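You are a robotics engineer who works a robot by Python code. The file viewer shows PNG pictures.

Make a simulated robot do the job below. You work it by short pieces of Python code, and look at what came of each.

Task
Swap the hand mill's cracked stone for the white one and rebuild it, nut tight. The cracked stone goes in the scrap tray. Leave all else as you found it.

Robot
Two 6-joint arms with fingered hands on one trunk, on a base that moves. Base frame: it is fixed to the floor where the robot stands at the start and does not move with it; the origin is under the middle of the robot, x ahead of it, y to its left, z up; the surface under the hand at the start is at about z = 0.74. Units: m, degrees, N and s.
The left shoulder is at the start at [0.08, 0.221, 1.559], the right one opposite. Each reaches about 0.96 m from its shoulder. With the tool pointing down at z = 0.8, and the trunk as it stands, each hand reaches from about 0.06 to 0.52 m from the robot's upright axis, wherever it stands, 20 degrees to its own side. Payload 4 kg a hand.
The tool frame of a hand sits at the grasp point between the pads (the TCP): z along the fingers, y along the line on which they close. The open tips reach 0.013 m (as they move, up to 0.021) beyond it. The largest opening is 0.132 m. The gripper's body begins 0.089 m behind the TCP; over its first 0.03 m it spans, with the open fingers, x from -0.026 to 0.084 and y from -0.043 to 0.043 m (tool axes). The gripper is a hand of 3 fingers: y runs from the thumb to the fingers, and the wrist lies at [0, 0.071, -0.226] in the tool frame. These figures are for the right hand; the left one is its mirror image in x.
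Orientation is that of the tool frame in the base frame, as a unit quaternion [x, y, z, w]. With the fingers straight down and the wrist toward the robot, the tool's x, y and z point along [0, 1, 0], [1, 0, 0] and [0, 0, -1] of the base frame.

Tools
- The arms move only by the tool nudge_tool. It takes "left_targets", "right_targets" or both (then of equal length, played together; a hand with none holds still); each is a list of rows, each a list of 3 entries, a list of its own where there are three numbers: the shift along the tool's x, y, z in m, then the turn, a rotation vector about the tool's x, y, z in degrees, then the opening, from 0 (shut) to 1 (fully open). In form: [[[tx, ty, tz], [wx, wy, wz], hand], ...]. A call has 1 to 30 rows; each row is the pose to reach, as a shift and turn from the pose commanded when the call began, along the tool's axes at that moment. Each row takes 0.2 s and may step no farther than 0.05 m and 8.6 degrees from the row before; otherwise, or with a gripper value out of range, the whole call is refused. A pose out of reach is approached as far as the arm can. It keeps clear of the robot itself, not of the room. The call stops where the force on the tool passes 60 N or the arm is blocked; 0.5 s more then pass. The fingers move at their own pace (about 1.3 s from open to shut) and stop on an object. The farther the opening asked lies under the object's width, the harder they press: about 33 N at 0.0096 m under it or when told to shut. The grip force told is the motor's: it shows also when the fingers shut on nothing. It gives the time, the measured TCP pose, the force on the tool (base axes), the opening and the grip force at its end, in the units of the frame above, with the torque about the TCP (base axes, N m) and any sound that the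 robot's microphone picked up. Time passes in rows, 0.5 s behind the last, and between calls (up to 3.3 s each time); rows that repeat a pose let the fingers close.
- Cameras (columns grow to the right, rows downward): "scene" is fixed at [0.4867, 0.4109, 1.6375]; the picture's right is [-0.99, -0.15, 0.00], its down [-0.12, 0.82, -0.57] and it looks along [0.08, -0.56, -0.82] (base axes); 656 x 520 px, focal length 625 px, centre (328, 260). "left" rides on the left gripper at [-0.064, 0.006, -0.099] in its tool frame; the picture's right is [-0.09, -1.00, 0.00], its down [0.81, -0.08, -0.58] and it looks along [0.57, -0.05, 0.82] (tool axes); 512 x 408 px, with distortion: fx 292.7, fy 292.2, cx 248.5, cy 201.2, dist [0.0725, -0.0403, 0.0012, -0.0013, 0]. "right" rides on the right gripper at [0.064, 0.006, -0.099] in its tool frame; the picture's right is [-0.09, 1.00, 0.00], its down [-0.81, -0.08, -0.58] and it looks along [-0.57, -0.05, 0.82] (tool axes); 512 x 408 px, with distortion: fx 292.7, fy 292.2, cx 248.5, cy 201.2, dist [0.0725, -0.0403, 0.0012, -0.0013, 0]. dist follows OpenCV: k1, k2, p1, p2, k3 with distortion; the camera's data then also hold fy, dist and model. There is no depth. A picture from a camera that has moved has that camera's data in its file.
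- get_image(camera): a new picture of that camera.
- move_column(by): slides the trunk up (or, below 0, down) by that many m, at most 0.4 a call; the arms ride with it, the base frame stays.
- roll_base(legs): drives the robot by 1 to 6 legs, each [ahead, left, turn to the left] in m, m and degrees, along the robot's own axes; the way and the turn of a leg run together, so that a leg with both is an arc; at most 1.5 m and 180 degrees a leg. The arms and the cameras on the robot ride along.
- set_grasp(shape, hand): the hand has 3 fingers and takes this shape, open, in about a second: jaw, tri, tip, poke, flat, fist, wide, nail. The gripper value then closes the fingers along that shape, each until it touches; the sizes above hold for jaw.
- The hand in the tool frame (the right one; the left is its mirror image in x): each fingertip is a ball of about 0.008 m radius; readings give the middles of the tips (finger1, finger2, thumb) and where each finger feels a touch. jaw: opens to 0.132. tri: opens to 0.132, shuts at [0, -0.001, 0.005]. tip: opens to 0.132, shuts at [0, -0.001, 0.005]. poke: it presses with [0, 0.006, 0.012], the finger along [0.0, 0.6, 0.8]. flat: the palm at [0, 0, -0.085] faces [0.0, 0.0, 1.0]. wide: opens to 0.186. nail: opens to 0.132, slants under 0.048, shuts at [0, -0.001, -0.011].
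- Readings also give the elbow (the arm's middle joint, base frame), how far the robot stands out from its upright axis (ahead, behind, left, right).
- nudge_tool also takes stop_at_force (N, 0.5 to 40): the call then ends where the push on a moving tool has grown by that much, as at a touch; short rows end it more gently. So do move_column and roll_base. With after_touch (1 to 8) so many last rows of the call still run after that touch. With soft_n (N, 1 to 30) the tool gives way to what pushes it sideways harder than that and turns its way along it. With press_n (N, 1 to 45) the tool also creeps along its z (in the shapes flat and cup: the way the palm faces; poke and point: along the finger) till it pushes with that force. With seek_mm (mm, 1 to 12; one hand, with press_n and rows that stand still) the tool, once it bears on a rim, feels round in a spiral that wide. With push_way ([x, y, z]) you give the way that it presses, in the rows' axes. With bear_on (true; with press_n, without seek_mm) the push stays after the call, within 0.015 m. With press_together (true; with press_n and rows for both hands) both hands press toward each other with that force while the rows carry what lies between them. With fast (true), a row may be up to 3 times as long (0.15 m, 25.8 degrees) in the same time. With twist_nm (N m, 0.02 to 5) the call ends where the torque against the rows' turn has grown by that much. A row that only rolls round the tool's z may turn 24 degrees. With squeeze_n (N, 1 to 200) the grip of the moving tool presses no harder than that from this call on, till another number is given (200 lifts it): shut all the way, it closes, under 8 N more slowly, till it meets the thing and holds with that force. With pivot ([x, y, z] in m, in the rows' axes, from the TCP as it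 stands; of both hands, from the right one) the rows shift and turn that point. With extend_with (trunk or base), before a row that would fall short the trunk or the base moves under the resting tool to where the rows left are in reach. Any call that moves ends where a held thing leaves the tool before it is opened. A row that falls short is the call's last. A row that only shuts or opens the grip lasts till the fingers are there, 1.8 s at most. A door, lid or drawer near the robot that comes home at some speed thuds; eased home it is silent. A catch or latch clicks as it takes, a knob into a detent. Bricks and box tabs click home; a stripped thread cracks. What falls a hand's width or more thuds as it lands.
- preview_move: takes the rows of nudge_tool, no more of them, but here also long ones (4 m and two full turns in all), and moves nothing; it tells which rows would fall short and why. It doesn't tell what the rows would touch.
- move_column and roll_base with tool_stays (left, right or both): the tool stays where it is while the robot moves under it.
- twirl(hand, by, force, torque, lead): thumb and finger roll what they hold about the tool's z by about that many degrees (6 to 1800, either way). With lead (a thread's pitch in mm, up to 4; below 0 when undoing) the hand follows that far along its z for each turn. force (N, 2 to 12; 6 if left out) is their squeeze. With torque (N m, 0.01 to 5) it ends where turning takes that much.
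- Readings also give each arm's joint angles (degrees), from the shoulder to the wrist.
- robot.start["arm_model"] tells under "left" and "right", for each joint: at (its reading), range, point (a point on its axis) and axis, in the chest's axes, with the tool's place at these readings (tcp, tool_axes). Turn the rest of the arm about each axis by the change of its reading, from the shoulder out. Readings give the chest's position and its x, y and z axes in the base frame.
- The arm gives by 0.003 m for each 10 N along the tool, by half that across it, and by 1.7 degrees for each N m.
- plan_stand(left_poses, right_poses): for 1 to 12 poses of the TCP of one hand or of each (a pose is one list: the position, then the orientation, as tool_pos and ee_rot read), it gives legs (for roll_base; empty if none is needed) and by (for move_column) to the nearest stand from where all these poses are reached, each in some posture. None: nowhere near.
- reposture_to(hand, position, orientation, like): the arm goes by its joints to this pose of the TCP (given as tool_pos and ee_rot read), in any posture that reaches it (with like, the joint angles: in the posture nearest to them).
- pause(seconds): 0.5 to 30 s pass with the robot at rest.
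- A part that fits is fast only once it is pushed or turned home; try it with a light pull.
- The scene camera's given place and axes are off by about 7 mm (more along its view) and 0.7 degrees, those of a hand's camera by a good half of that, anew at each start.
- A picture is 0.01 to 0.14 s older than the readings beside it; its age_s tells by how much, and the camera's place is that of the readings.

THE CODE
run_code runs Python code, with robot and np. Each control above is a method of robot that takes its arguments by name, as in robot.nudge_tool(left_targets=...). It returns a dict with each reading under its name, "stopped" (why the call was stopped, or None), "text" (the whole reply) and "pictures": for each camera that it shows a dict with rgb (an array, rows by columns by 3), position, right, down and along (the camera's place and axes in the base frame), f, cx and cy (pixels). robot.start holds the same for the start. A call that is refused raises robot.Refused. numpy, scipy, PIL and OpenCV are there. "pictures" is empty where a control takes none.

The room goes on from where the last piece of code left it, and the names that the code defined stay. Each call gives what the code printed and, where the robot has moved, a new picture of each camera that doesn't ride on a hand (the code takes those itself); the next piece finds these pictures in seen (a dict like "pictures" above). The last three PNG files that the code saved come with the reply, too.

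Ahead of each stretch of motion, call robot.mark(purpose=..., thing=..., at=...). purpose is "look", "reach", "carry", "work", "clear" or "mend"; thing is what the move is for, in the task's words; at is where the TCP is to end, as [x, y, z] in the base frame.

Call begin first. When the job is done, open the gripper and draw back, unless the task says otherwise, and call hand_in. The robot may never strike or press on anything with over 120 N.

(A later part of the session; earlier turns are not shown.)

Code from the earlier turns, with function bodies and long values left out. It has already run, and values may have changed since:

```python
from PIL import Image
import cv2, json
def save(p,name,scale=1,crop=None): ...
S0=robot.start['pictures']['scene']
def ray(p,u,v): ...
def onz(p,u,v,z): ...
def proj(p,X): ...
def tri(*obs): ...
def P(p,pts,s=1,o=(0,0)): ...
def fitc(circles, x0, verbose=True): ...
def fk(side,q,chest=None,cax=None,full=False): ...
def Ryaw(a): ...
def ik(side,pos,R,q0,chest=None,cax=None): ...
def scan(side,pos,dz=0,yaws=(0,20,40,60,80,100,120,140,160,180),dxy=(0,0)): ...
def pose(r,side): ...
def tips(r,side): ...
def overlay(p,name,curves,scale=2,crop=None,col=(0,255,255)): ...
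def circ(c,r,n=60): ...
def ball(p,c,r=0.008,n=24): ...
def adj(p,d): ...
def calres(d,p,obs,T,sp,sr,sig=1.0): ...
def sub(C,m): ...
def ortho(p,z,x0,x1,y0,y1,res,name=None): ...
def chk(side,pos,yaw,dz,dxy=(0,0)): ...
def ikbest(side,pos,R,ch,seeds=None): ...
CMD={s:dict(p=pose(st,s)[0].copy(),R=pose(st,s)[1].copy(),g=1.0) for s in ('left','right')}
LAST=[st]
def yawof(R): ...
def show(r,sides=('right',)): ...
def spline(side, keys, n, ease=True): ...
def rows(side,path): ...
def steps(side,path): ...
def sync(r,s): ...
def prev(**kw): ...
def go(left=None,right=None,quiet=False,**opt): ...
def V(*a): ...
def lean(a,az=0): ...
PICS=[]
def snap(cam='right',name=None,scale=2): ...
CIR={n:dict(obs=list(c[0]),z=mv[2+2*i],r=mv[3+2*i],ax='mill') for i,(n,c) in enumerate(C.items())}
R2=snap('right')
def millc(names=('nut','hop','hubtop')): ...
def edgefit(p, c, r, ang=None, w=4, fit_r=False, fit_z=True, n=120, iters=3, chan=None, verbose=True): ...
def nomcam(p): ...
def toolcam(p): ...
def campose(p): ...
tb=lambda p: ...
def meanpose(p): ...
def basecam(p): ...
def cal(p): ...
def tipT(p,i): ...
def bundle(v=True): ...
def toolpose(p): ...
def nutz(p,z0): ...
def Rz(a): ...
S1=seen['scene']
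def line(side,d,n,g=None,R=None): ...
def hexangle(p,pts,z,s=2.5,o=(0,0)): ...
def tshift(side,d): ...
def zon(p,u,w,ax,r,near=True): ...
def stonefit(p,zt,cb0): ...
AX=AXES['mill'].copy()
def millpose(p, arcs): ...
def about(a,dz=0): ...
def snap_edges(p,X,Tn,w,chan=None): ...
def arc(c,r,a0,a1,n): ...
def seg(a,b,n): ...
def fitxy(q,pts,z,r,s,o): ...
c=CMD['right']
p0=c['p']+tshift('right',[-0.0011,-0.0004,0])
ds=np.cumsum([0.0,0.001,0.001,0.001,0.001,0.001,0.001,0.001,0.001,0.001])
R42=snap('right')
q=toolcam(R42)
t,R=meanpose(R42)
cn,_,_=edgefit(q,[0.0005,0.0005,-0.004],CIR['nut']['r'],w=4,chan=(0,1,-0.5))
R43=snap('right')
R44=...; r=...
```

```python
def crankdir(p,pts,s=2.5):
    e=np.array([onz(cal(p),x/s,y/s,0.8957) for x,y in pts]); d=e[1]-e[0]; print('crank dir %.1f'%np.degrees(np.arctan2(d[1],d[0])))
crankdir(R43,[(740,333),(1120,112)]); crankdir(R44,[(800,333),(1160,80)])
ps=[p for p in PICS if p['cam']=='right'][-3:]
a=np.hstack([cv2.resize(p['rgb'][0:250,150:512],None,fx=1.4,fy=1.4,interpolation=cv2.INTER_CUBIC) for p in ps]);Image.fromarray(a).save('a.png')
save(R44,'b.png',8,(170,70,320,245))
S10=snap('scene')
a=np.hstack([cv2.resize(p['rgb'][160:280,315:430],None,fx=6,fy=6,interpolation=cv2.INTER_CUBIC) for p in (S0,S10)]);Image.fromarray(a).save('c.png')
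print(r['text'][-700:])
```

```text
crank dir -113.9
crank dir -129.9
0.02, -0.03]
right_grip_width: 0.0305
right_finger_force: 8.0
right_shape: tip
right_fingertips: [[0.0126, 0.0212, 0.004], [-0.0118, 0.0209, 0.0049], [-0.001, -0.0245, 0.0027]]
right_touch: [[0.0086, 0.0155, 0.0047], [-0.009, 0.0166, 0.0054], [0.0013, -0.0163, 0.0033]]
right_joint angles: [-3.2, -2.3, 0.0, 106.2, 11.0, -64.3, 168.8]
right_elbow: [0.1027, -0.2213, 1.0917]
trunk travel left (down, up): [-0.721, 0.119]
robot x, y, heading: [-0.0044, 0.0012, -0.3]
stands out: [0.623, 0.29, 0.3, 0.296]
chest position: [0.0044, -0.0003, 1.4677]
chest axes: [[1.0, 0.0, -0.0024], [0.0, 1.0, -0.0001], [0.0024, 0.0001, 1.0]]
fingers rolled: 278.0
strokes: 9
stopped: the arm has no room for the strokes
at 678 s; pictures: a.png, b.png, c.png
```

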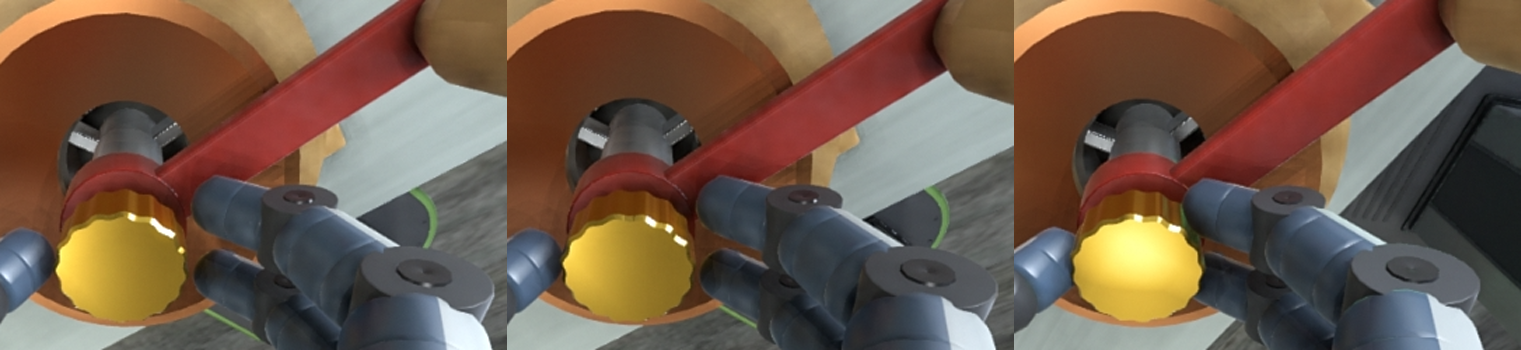

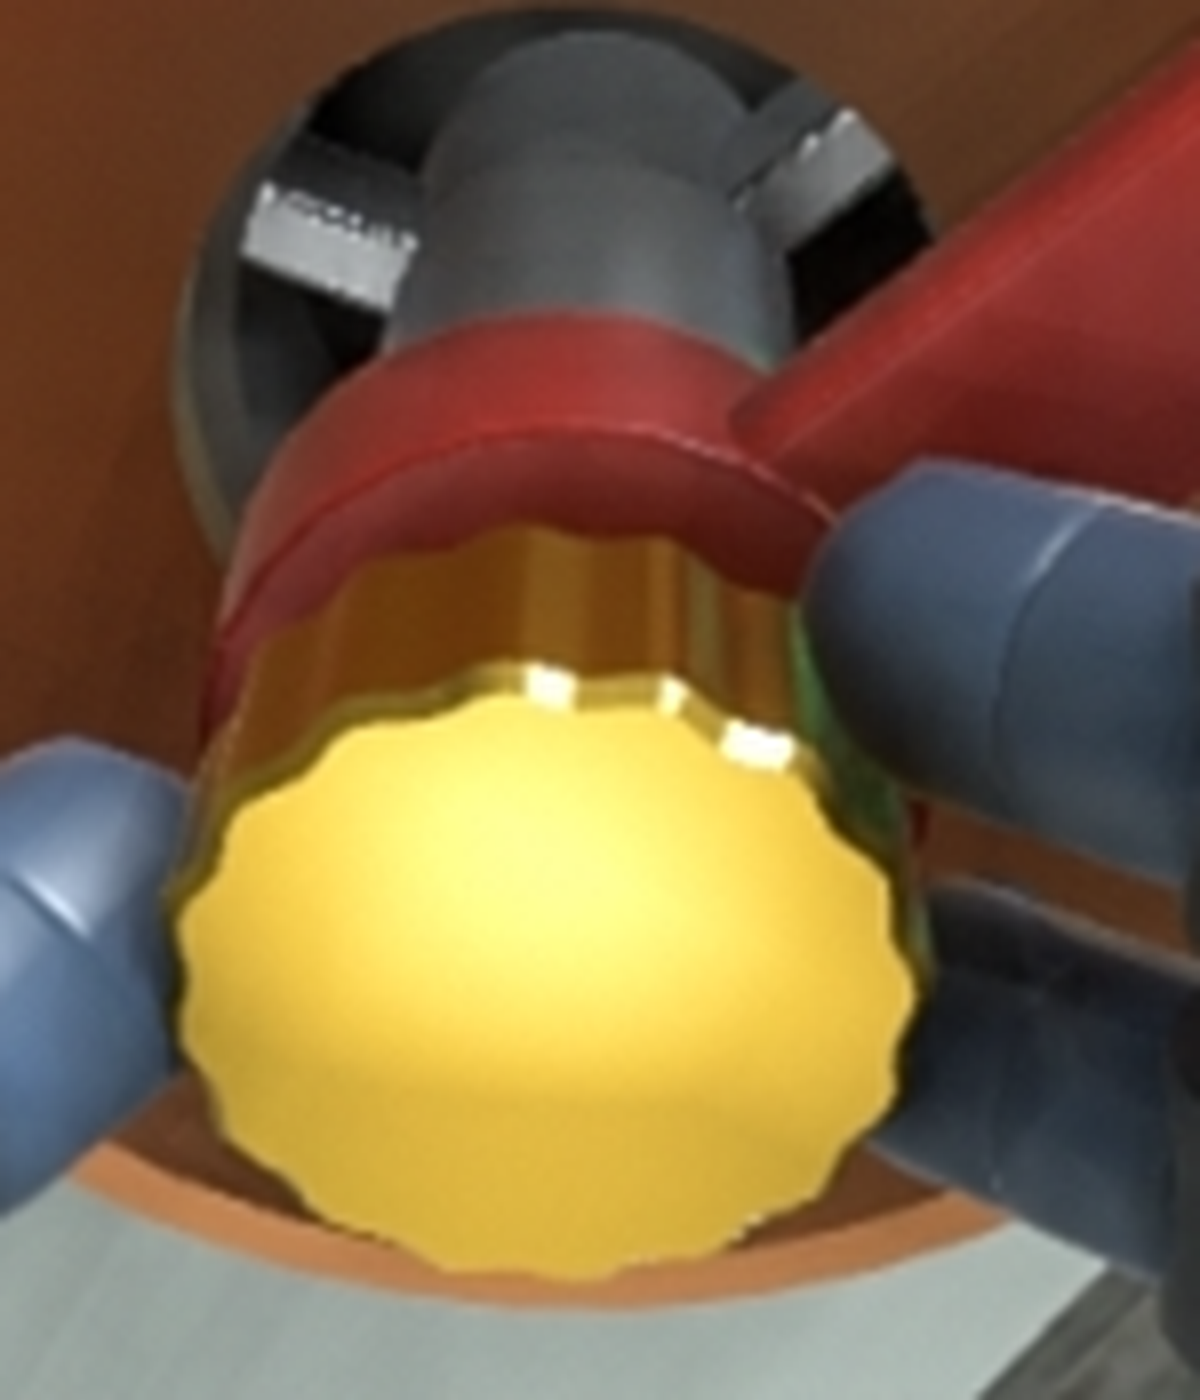

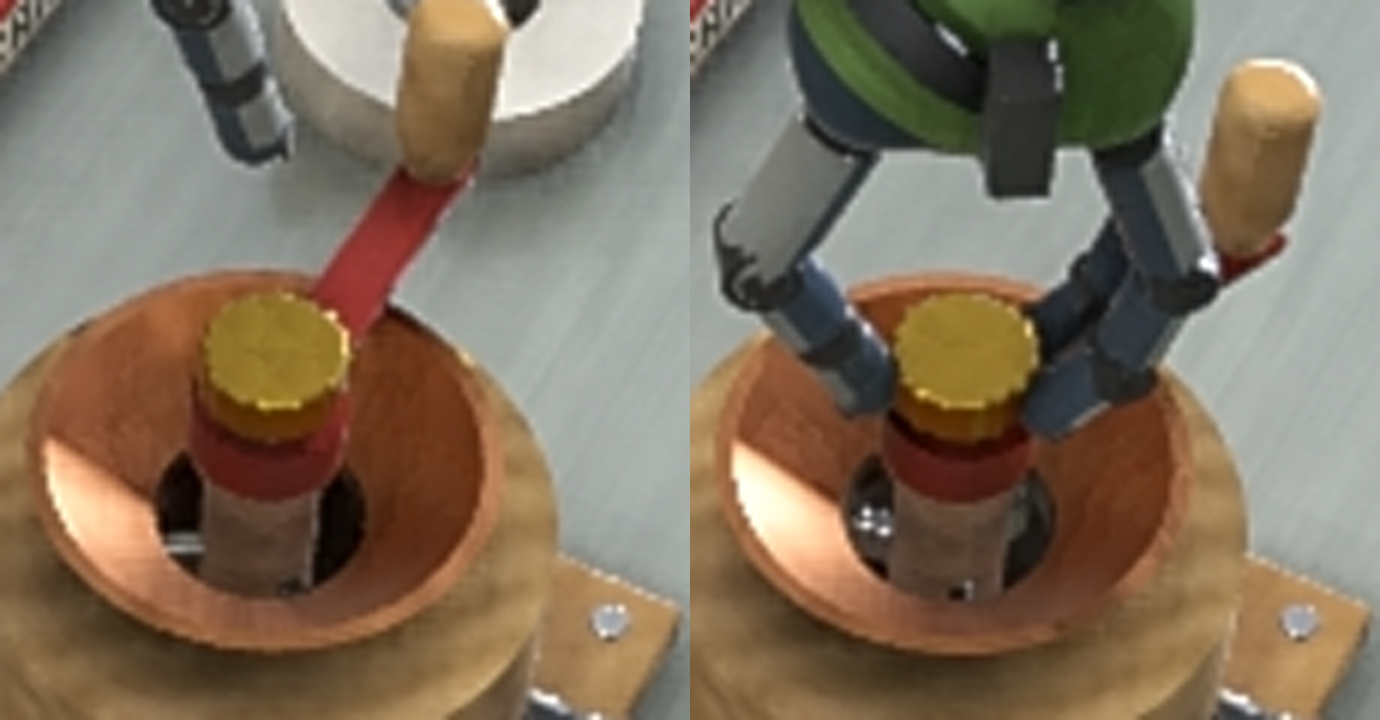

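```python
c=CMD['right']; t,R=meanpose(R44); c['p']=t.copy(); c['R']=R.copy(); c['g']=0.31
YT=-85
pr=[(t,R,0.31)]+spline('right',[(0.5,V(AX[0],AX[1]+0.0003,0.921),Ryaw(-125),0.31),(1,V(AX[0],AX[1]+0.0006,0.9162),Ryaw(YT),0.31)],14)
prev(right=pr)
r=go(right=pr)
R45=snap('right','a.png',2.5); q=toolcam(R45); t,R=meanpose(R45); print(t,R[:,2])
cn,_,_=edgefit(q,[0.0005,0.0005,-0.002],CIR['nut']['r'],w=5,chan=(0,1,-0.5)); print('nut top',t+R@cn); nutz(R45,0.9175)
```

```text
right steps (np.float64(0.0017964878831800393), np.float64(7.1660648088387235))
every row is in reach
right fingertips at the last pose, as now bent (base frame): [[0.527, -0.187, 0.911], [0.503, -0.19, 0.911], [0.511, -0.144, 0.913]]
t 682.2 stopped: None chest z 1.4677
  right [ 0.5123 -0.1674  0.917 ] yaw -84.7 z [ 0.006   0.0003 -1.    ] F [1.3, 0.5, -0.4] T [0.0, 0.02, -0.02] w 0.0415 f 0.0 q [2.1, 8.6, 0.0, 94.6, 41.1, -104.3, 92.6]
   tips [[0.0125, 0.0282, 0.0054], [-0.0114, 0.0278, 0.0052], [0.0, -0.0289, 0.0035]] cmd-meas [ 0.0012 -0.0003 -0.0008]
   right joints allow a turn about the tool's z of : [80.0, -10.0]
[ 0.5129 -0.1672  0.9171] [ 0.0055 -0.0016 -1.    ]
c [ 0.0008  0.001  -0.0008] r 0.0180 med px 0.55 n 115
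nut top [ 0.5138 -0.1681  0.9179]
c [ 0.5141 -0.1668  0.8765] r 0.0608 med px 0.39 n 93
c [ 0.5137 -0.1681  0.9178] r 0.0180 med px 0.55 n 115
z on axis [0.9184]
at 682 s; pictures: scene, a.png
```

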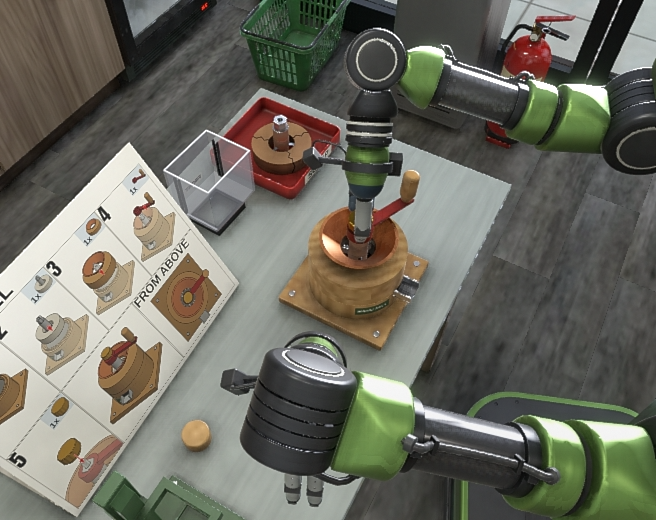

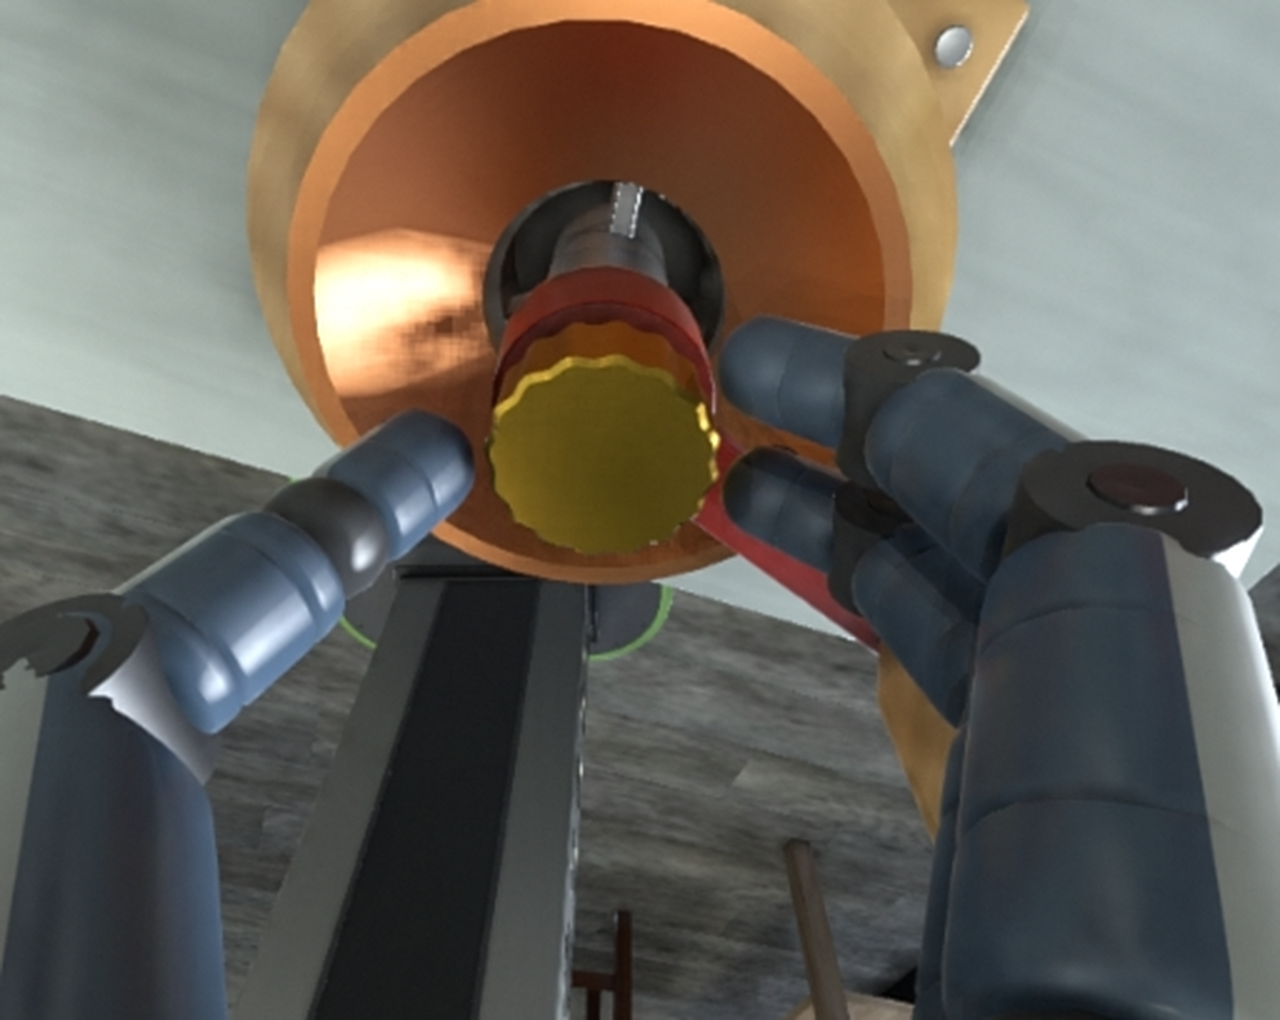

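```python
c=CMD['right']; p0=c['p']+tshift('right',[0.0003,0.0002,0.001]); R0_=c['R'].copy()
r=go(right=[(p0,R0_,0.0)]*3,squeeze_n=28)
R46=snap('right'); T0=np.array(r['right_torque'])
r=go(right=[(p0,Rz(-a)@R0_,0.0) for a in np.arange(3,67,3)],twist_nm=0.35)
print(r['text'][-300:])
R47=snap('right','a.png',2.5)
```

```text
t 683.3 stopped: None chest z 1.4677
  right [ 0.5121 -0.1664  0.9134] yaw -85.0 z [ 0.0062 -0.0037 -1.    ] F [-1.7, 0.8, -0.4] T [-0.06, -0.02, -0.02] w 0.0313 f 22.4 q [2.1, 8.5, 0.0, 94.3, 41.0, -104.0, 92.5]
   tips [[0.0121, 0.0218, 0.0054], [-0.0119, 0.0209, 0.0039], [0.0, -0.022, 0.0026]] cmd-meas [ 0.0017 -0.0015  0.0018]
   left_mean force : [-0.21, 0.13, 0.05]
   right_mean force : [-0.17, 0.11, 0.15]
   right_touch : [[0.0099, 0.0174, 0.0048], [-0.0083, 0.0165, 0.0038], [0.001, -0.0159, 0.0027]]
   right joints allow a turn about the tool's z of : [80.0, -20.0]
t 689.6 stopped: stopped in row 18 (right hand): the torque grew by the amount asked; the commanded pose is now the measured one chest z 1.4677
  right [ 0.515  -0.1677  0.9136] yaw -130.0 z [-0.0021 -0.0056 -1.    ] F [2.6, 0.8, 0.3] T [-0.05, -0.01, 0.1] w 0.03 f 27.6 q [0.0, 1.2, 0.0, 103.1, 29.9, -77.8, 130.5]
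   tips [[0.0115, 0.0205, 0.0036], [-0.0119, 0.0204, 0.0052], [0.0, -0.022, 0.0026]] cmd-meas [0. 0. 0.]
   right_touch : [[0.0083, 0.0162, 0.0042], [-0.0087, 0.0156, 0.0051], [0.0004, -0.0166, 0.0017]]
   right joints allow a turn about the tool's z of : [30.0, -60.0]
   stopped in row 18 (right hand) : the torque grew by the amount asked; the commanded pose is now the measured one
ot x, y, heading: [-0.0044, 0.0012, -0.3]
stands out: [0.623, 0.29, 0.3, 0.292]
chest position: [0.0033, 0.0, 1.4677]
chest axes: [[1.0, 0.0, -0.0029], [0.0, 1.0, 0.0], [0.0029, 0.0, 1.0]]
stopped in row 18 (right hand): the torque grew by the amount asked; the commanded pose is now the measured one
at 690 s; pictures: scene, a.png
```

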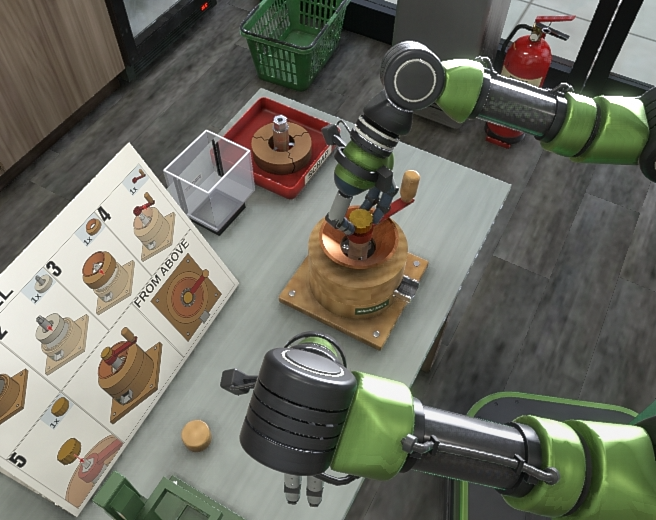

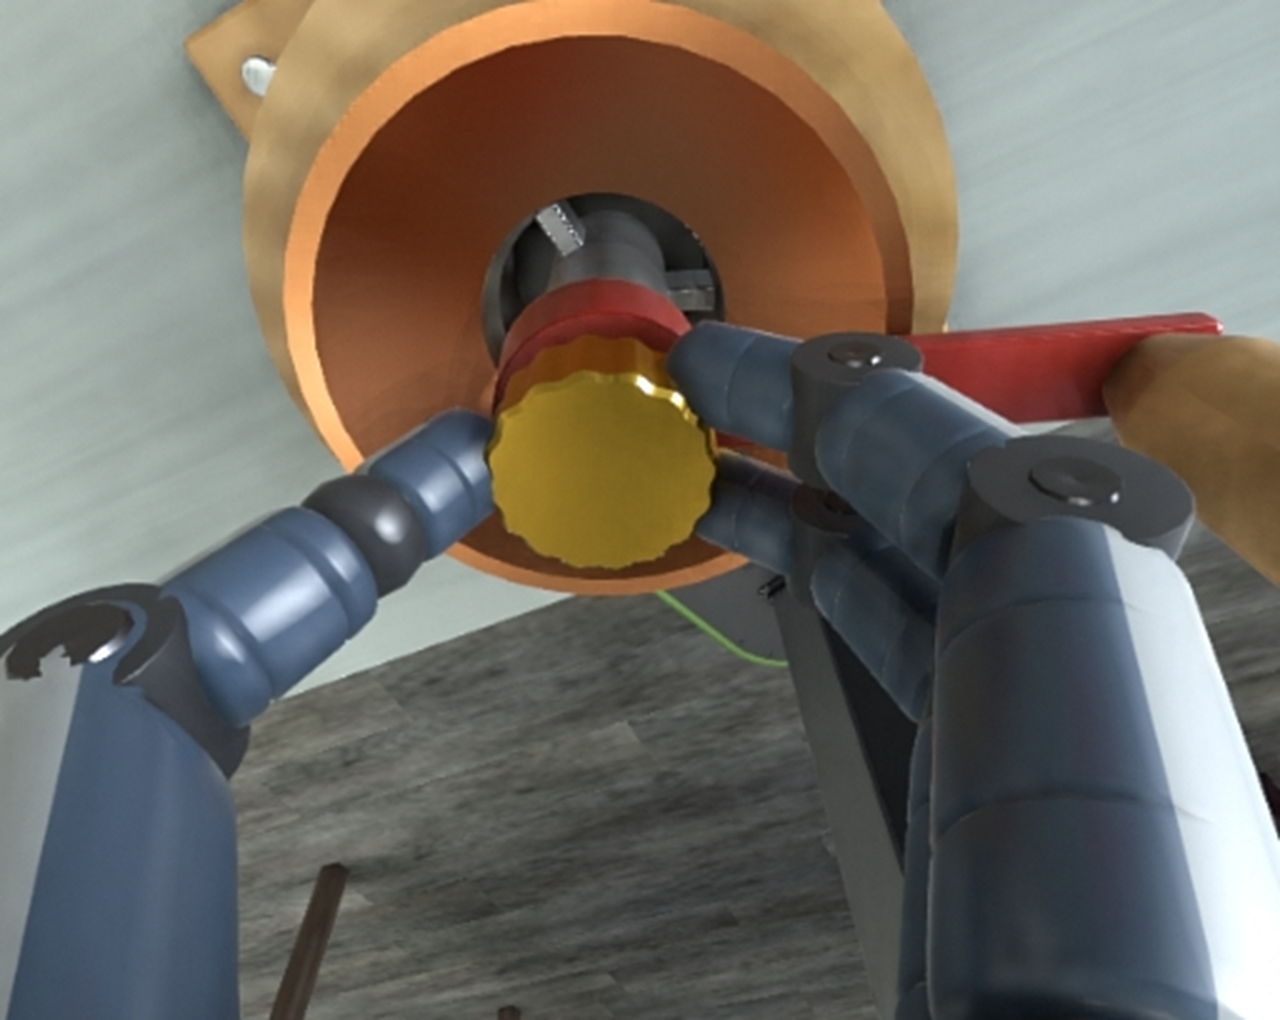

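```python
c=CMD['right']; p0=c['p'].copy(); R0_=c['R'].copy()
r=go(right=[(p0,Rz(-a)@R0_,0.0) for a in np.arange(1,17,1)],twist_nm=0.35)
print([l for l in r['text'].split('\n') if 'sound' in l.lower() or 'stopped' in l])
R48=snap('right'); nutz(R48,0.9175); nutz(R2,0.9175)
a=np.hstack([cv2.resize(p['rgb'][90:240,170:320],None,fx=3.5,fy=3.5,interpolation=cv2.INTER_CUBIC) for p in (R46,R47,R48)]);Image.fromarray(a).save('a.png')
```

```text
t 691.9 stopped: stopped in row 6 (right hand): the torque grew by the amount asked; the commanded pose is now the measured one chest z 1.4677
  right [ 0.5155 -0.168   0.9137] yaw -133.7 z [-0.0037 -0.0093 -0.9999] F [1.3, 0.2, 0.3] T [-0.01, 0.01, 0.3] w 0.0296 f 28.0 q [-0.5, 0.9, 0.0, 103.4, 28.0, -76.0, 134.1]
   tips [[0.0115, 0.0205, 0.0036], [-0.0119, 0.0204, 0.0052], [0.0, -0.022, 0.0026]] cmd-meas [0. 0. 0.]
   right_touch : [[0.0084, 0.0161, 0.0046], [-0.0086, 0.0181, 0.0056], [0.0005, -0.0155, 0.0032]]
   right joints allow a turn about the tool's z of : [30.0, -60.0]
   stopped in row 6 (right hand) : the torque grew by the amount asked; the commanded pose is now the measured one
['stopped in row 6 (right hand): the torque grew by the amount asked; the commanded pose is now the measured one']
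c [ 0.5141 -0.1675  0.8765] r 0.0608 med px 0.26 n 104
c [ 0.5136 -0.1678  0.9163] r 0.0180 med px 0.68 n 106
z on axis [0.9165]
c [ 0.5138 -0.1684  0.8765] r 0.0608 med px 0.30 n 99
c [ 0.5134 -0.1681  0.9173] r 0.0180 med px 0.58 n 112
z on axis [0.918]
at 692 s; pictures: scene, a.png
```

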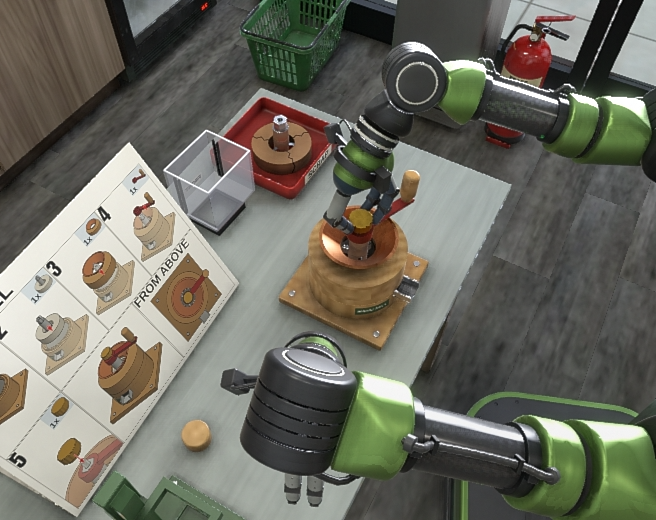

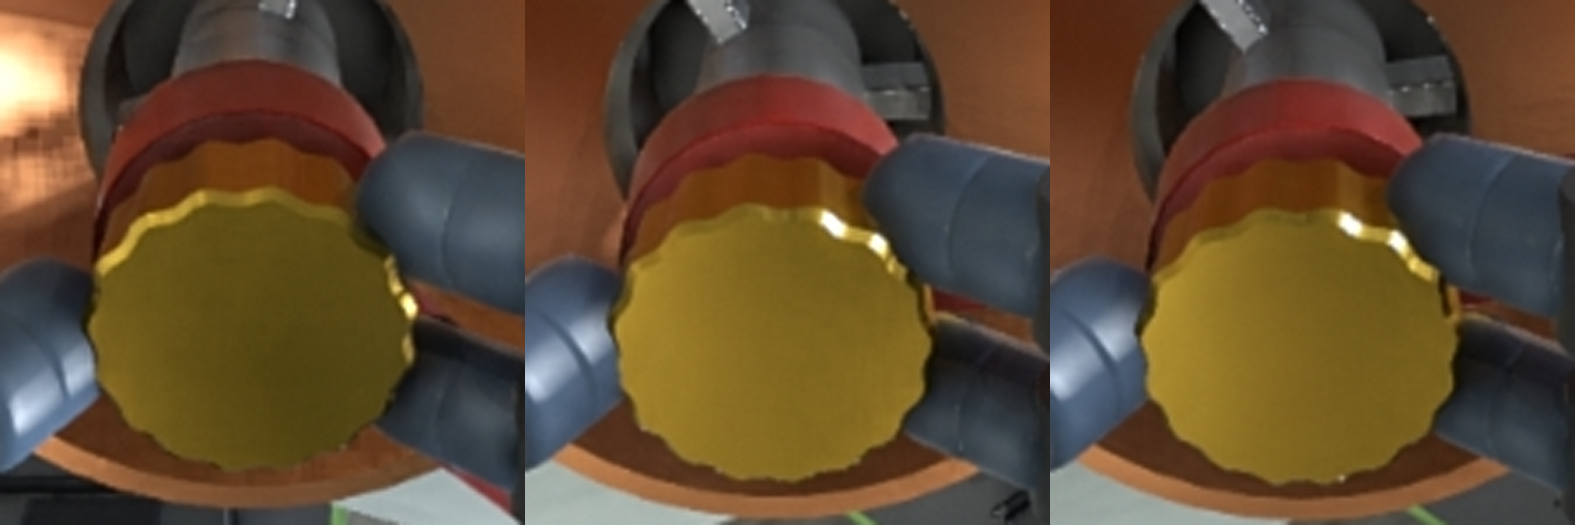

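```python
c=CMD['right']; p0=c['p'].copy(); R0_=c['R'].copy()
END=V(0.555,-0.30,1.03)
robot.mark(purpose='clear',thing='nut',at=END.tolist())
p1=V(AX[0]+0.0005,AX[1]+0.0003,p0[2])
pr=[(p1,R0_,0.31)]*2; c['g']=0.31
cp=c['p'].copy(); c['p']=p1
pr+=spline('right',[(0.4,V(0.517,-0.168,0.985),Ryaw(-130),0.35),(1,END,Ryaw(-120),1.0)],13); c['p']=cp
prev(right=pr)
r=go(right=pr)
R49=snap('right','a.png',2); S11=snap('scene')
a=np.hstack([cv2.resize(p['rgb'][85:355,215:445],None,fx=3.5,fy=3.5,interpolation=cv2.INTER_CUBIC) for p in (S0,S11)]);Image.fromarray(a).save('b.png')
d=np.abs(S1['rgb'].astype(int)-S11['rgb'].astype(int)).max(2); Image.fromarray(np.clip(d*3,0,255).astype('u1')).resize((1312,1040)).save('c.png')
```

```text
right steps (np.float64(0.025116273924995634), np.float64(1.5045247614291792))
every row is in reach
right fingertips at the last pose, as now bent (base frame): [[0.553, -0.324, 1.026], [0.531, -0.313, 1.025], [0.564, -0.282, 1.027]]
t 696.0 stopped: None chest z 1.4676
  right [ 0.5542 -0.3003  1.03  ] yaw -120.9 z [ 0.0011  0.0039 -1.    ] F [-0.6, 0.4, 0.4] T [0.0, 0.01, -0.01] w 0.1317 f 0.0 q [17.9, 16.4, 0.0, 103.7, 40.7, -104.9, 119.1]
   tips [[0.0118, 0.0734, 0.0049], [-0.0115, 0.0742, 0.0048], [0.0003, -0.0757, 0.0041]] cmd-meas [0.0008 0.0003 0.    ]
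   right joints allow a turn about the tool's z of : [60.0, -20.0]
at 696 s; pictures: scene, a.png, b.png, c.png
```

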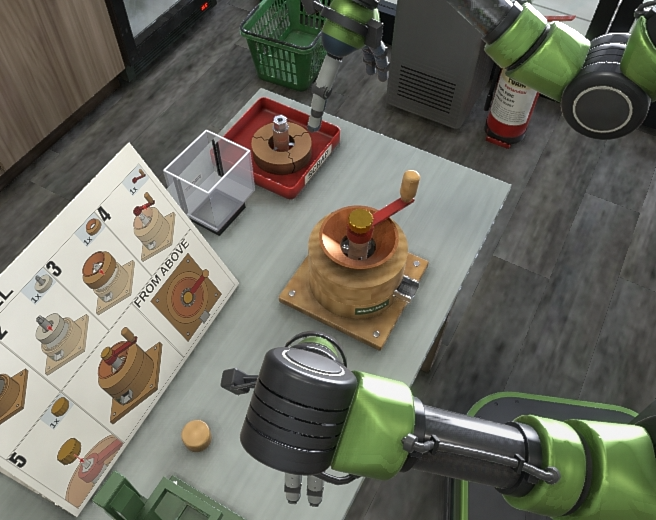

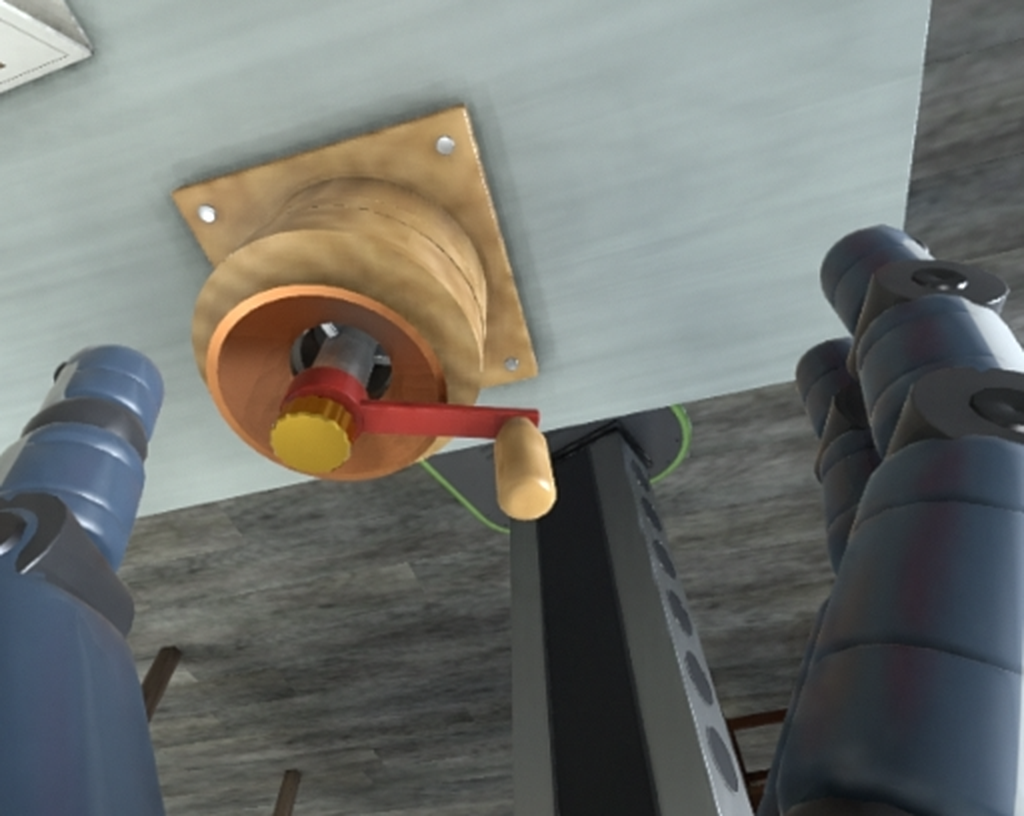

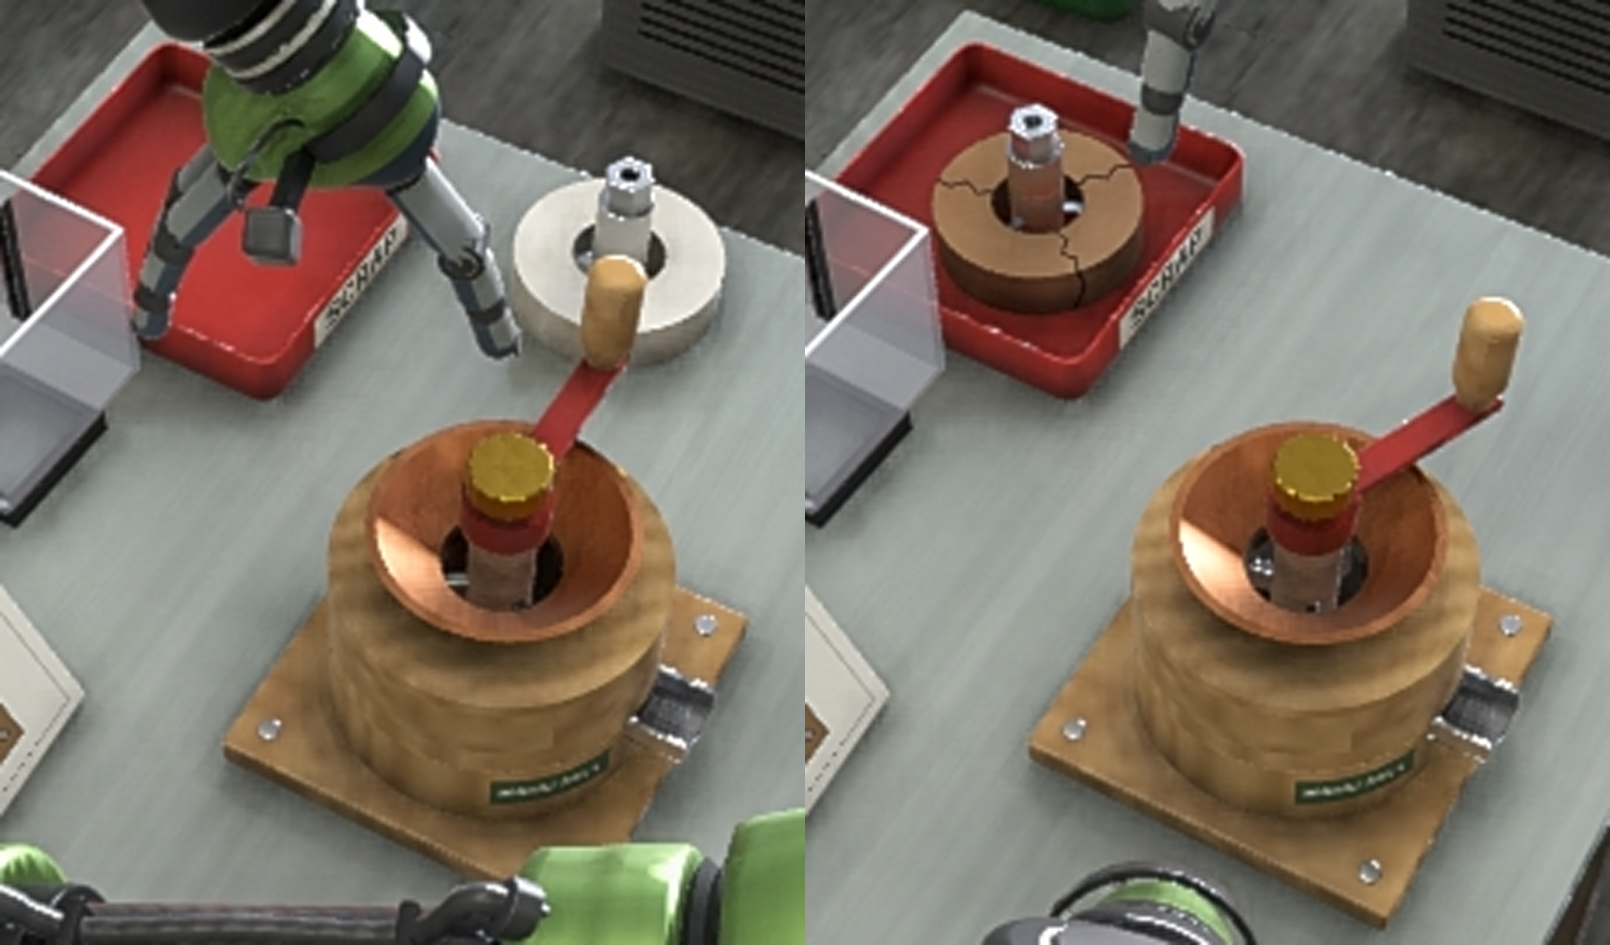

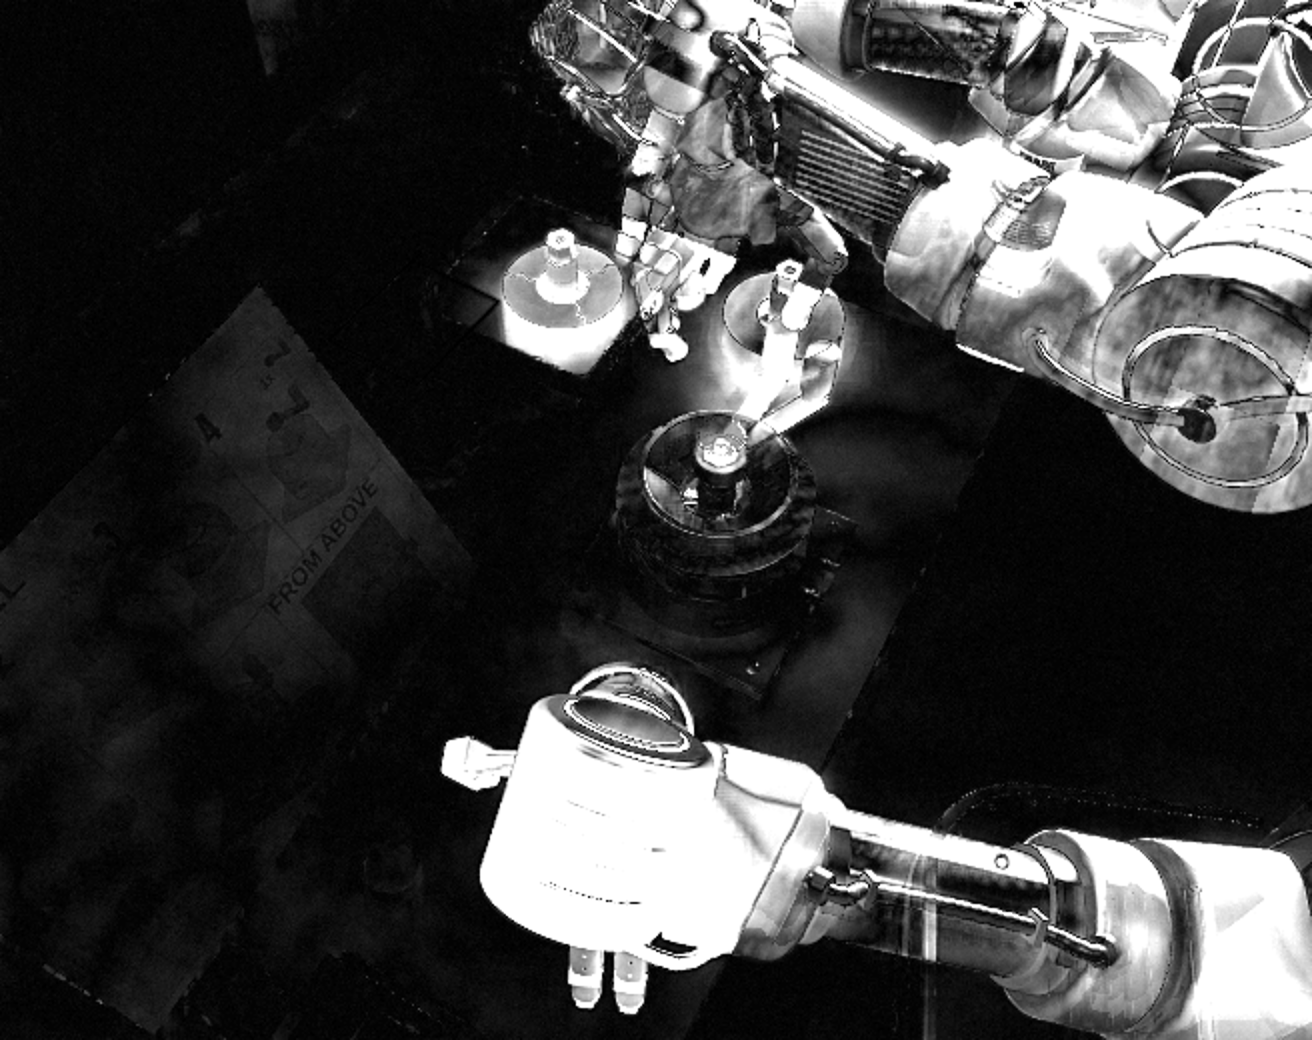

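```python
for p in (S0,S11):
    q=cal(p)
    edgefit(q,[*AX,0.9175],0.018,w=2,fit_z=False,chan=(0,1,-0.7)); edgefit(q,[*AX,0.8765],0.0608,w=2,fit_z=False,ang=[(0,180)])
for p,(u,w) in ((S0,(615,275)),(S11,(1492-805,317))):
    X=onz(cal(p),215+u/3.5,85+w/3.5,0.950); d=X[:2]-AX; print('knob',np.degrees(np.arctan2(d[1],d[0])),np.linalg.norm(d))
crankdir(R49,[(365,432),(495,438)],2)
```

```text
c [ 0.5129 -0.1691  0.9175] r 0.0180 med px 0.25 n 120
c [ 0.5135 -0.168   0.8765] r 0.0608 med px 0.23 n 44
c [ 0.513  -0.1691  0.9175] r 0.0180 med px 0.25 n 120
c [ 0.5139 -0.1669  0.8765] r 0.0608 med px 0.19 n 48
knob -111.71206340116389 0.0931437812158877
knob -135.04330287338544 0.09443979185838215
crank dir -129.2
at 696 s; pictures: none, as the robot has not moved
```

Request:
hand_in()

```text
Handed in.
```

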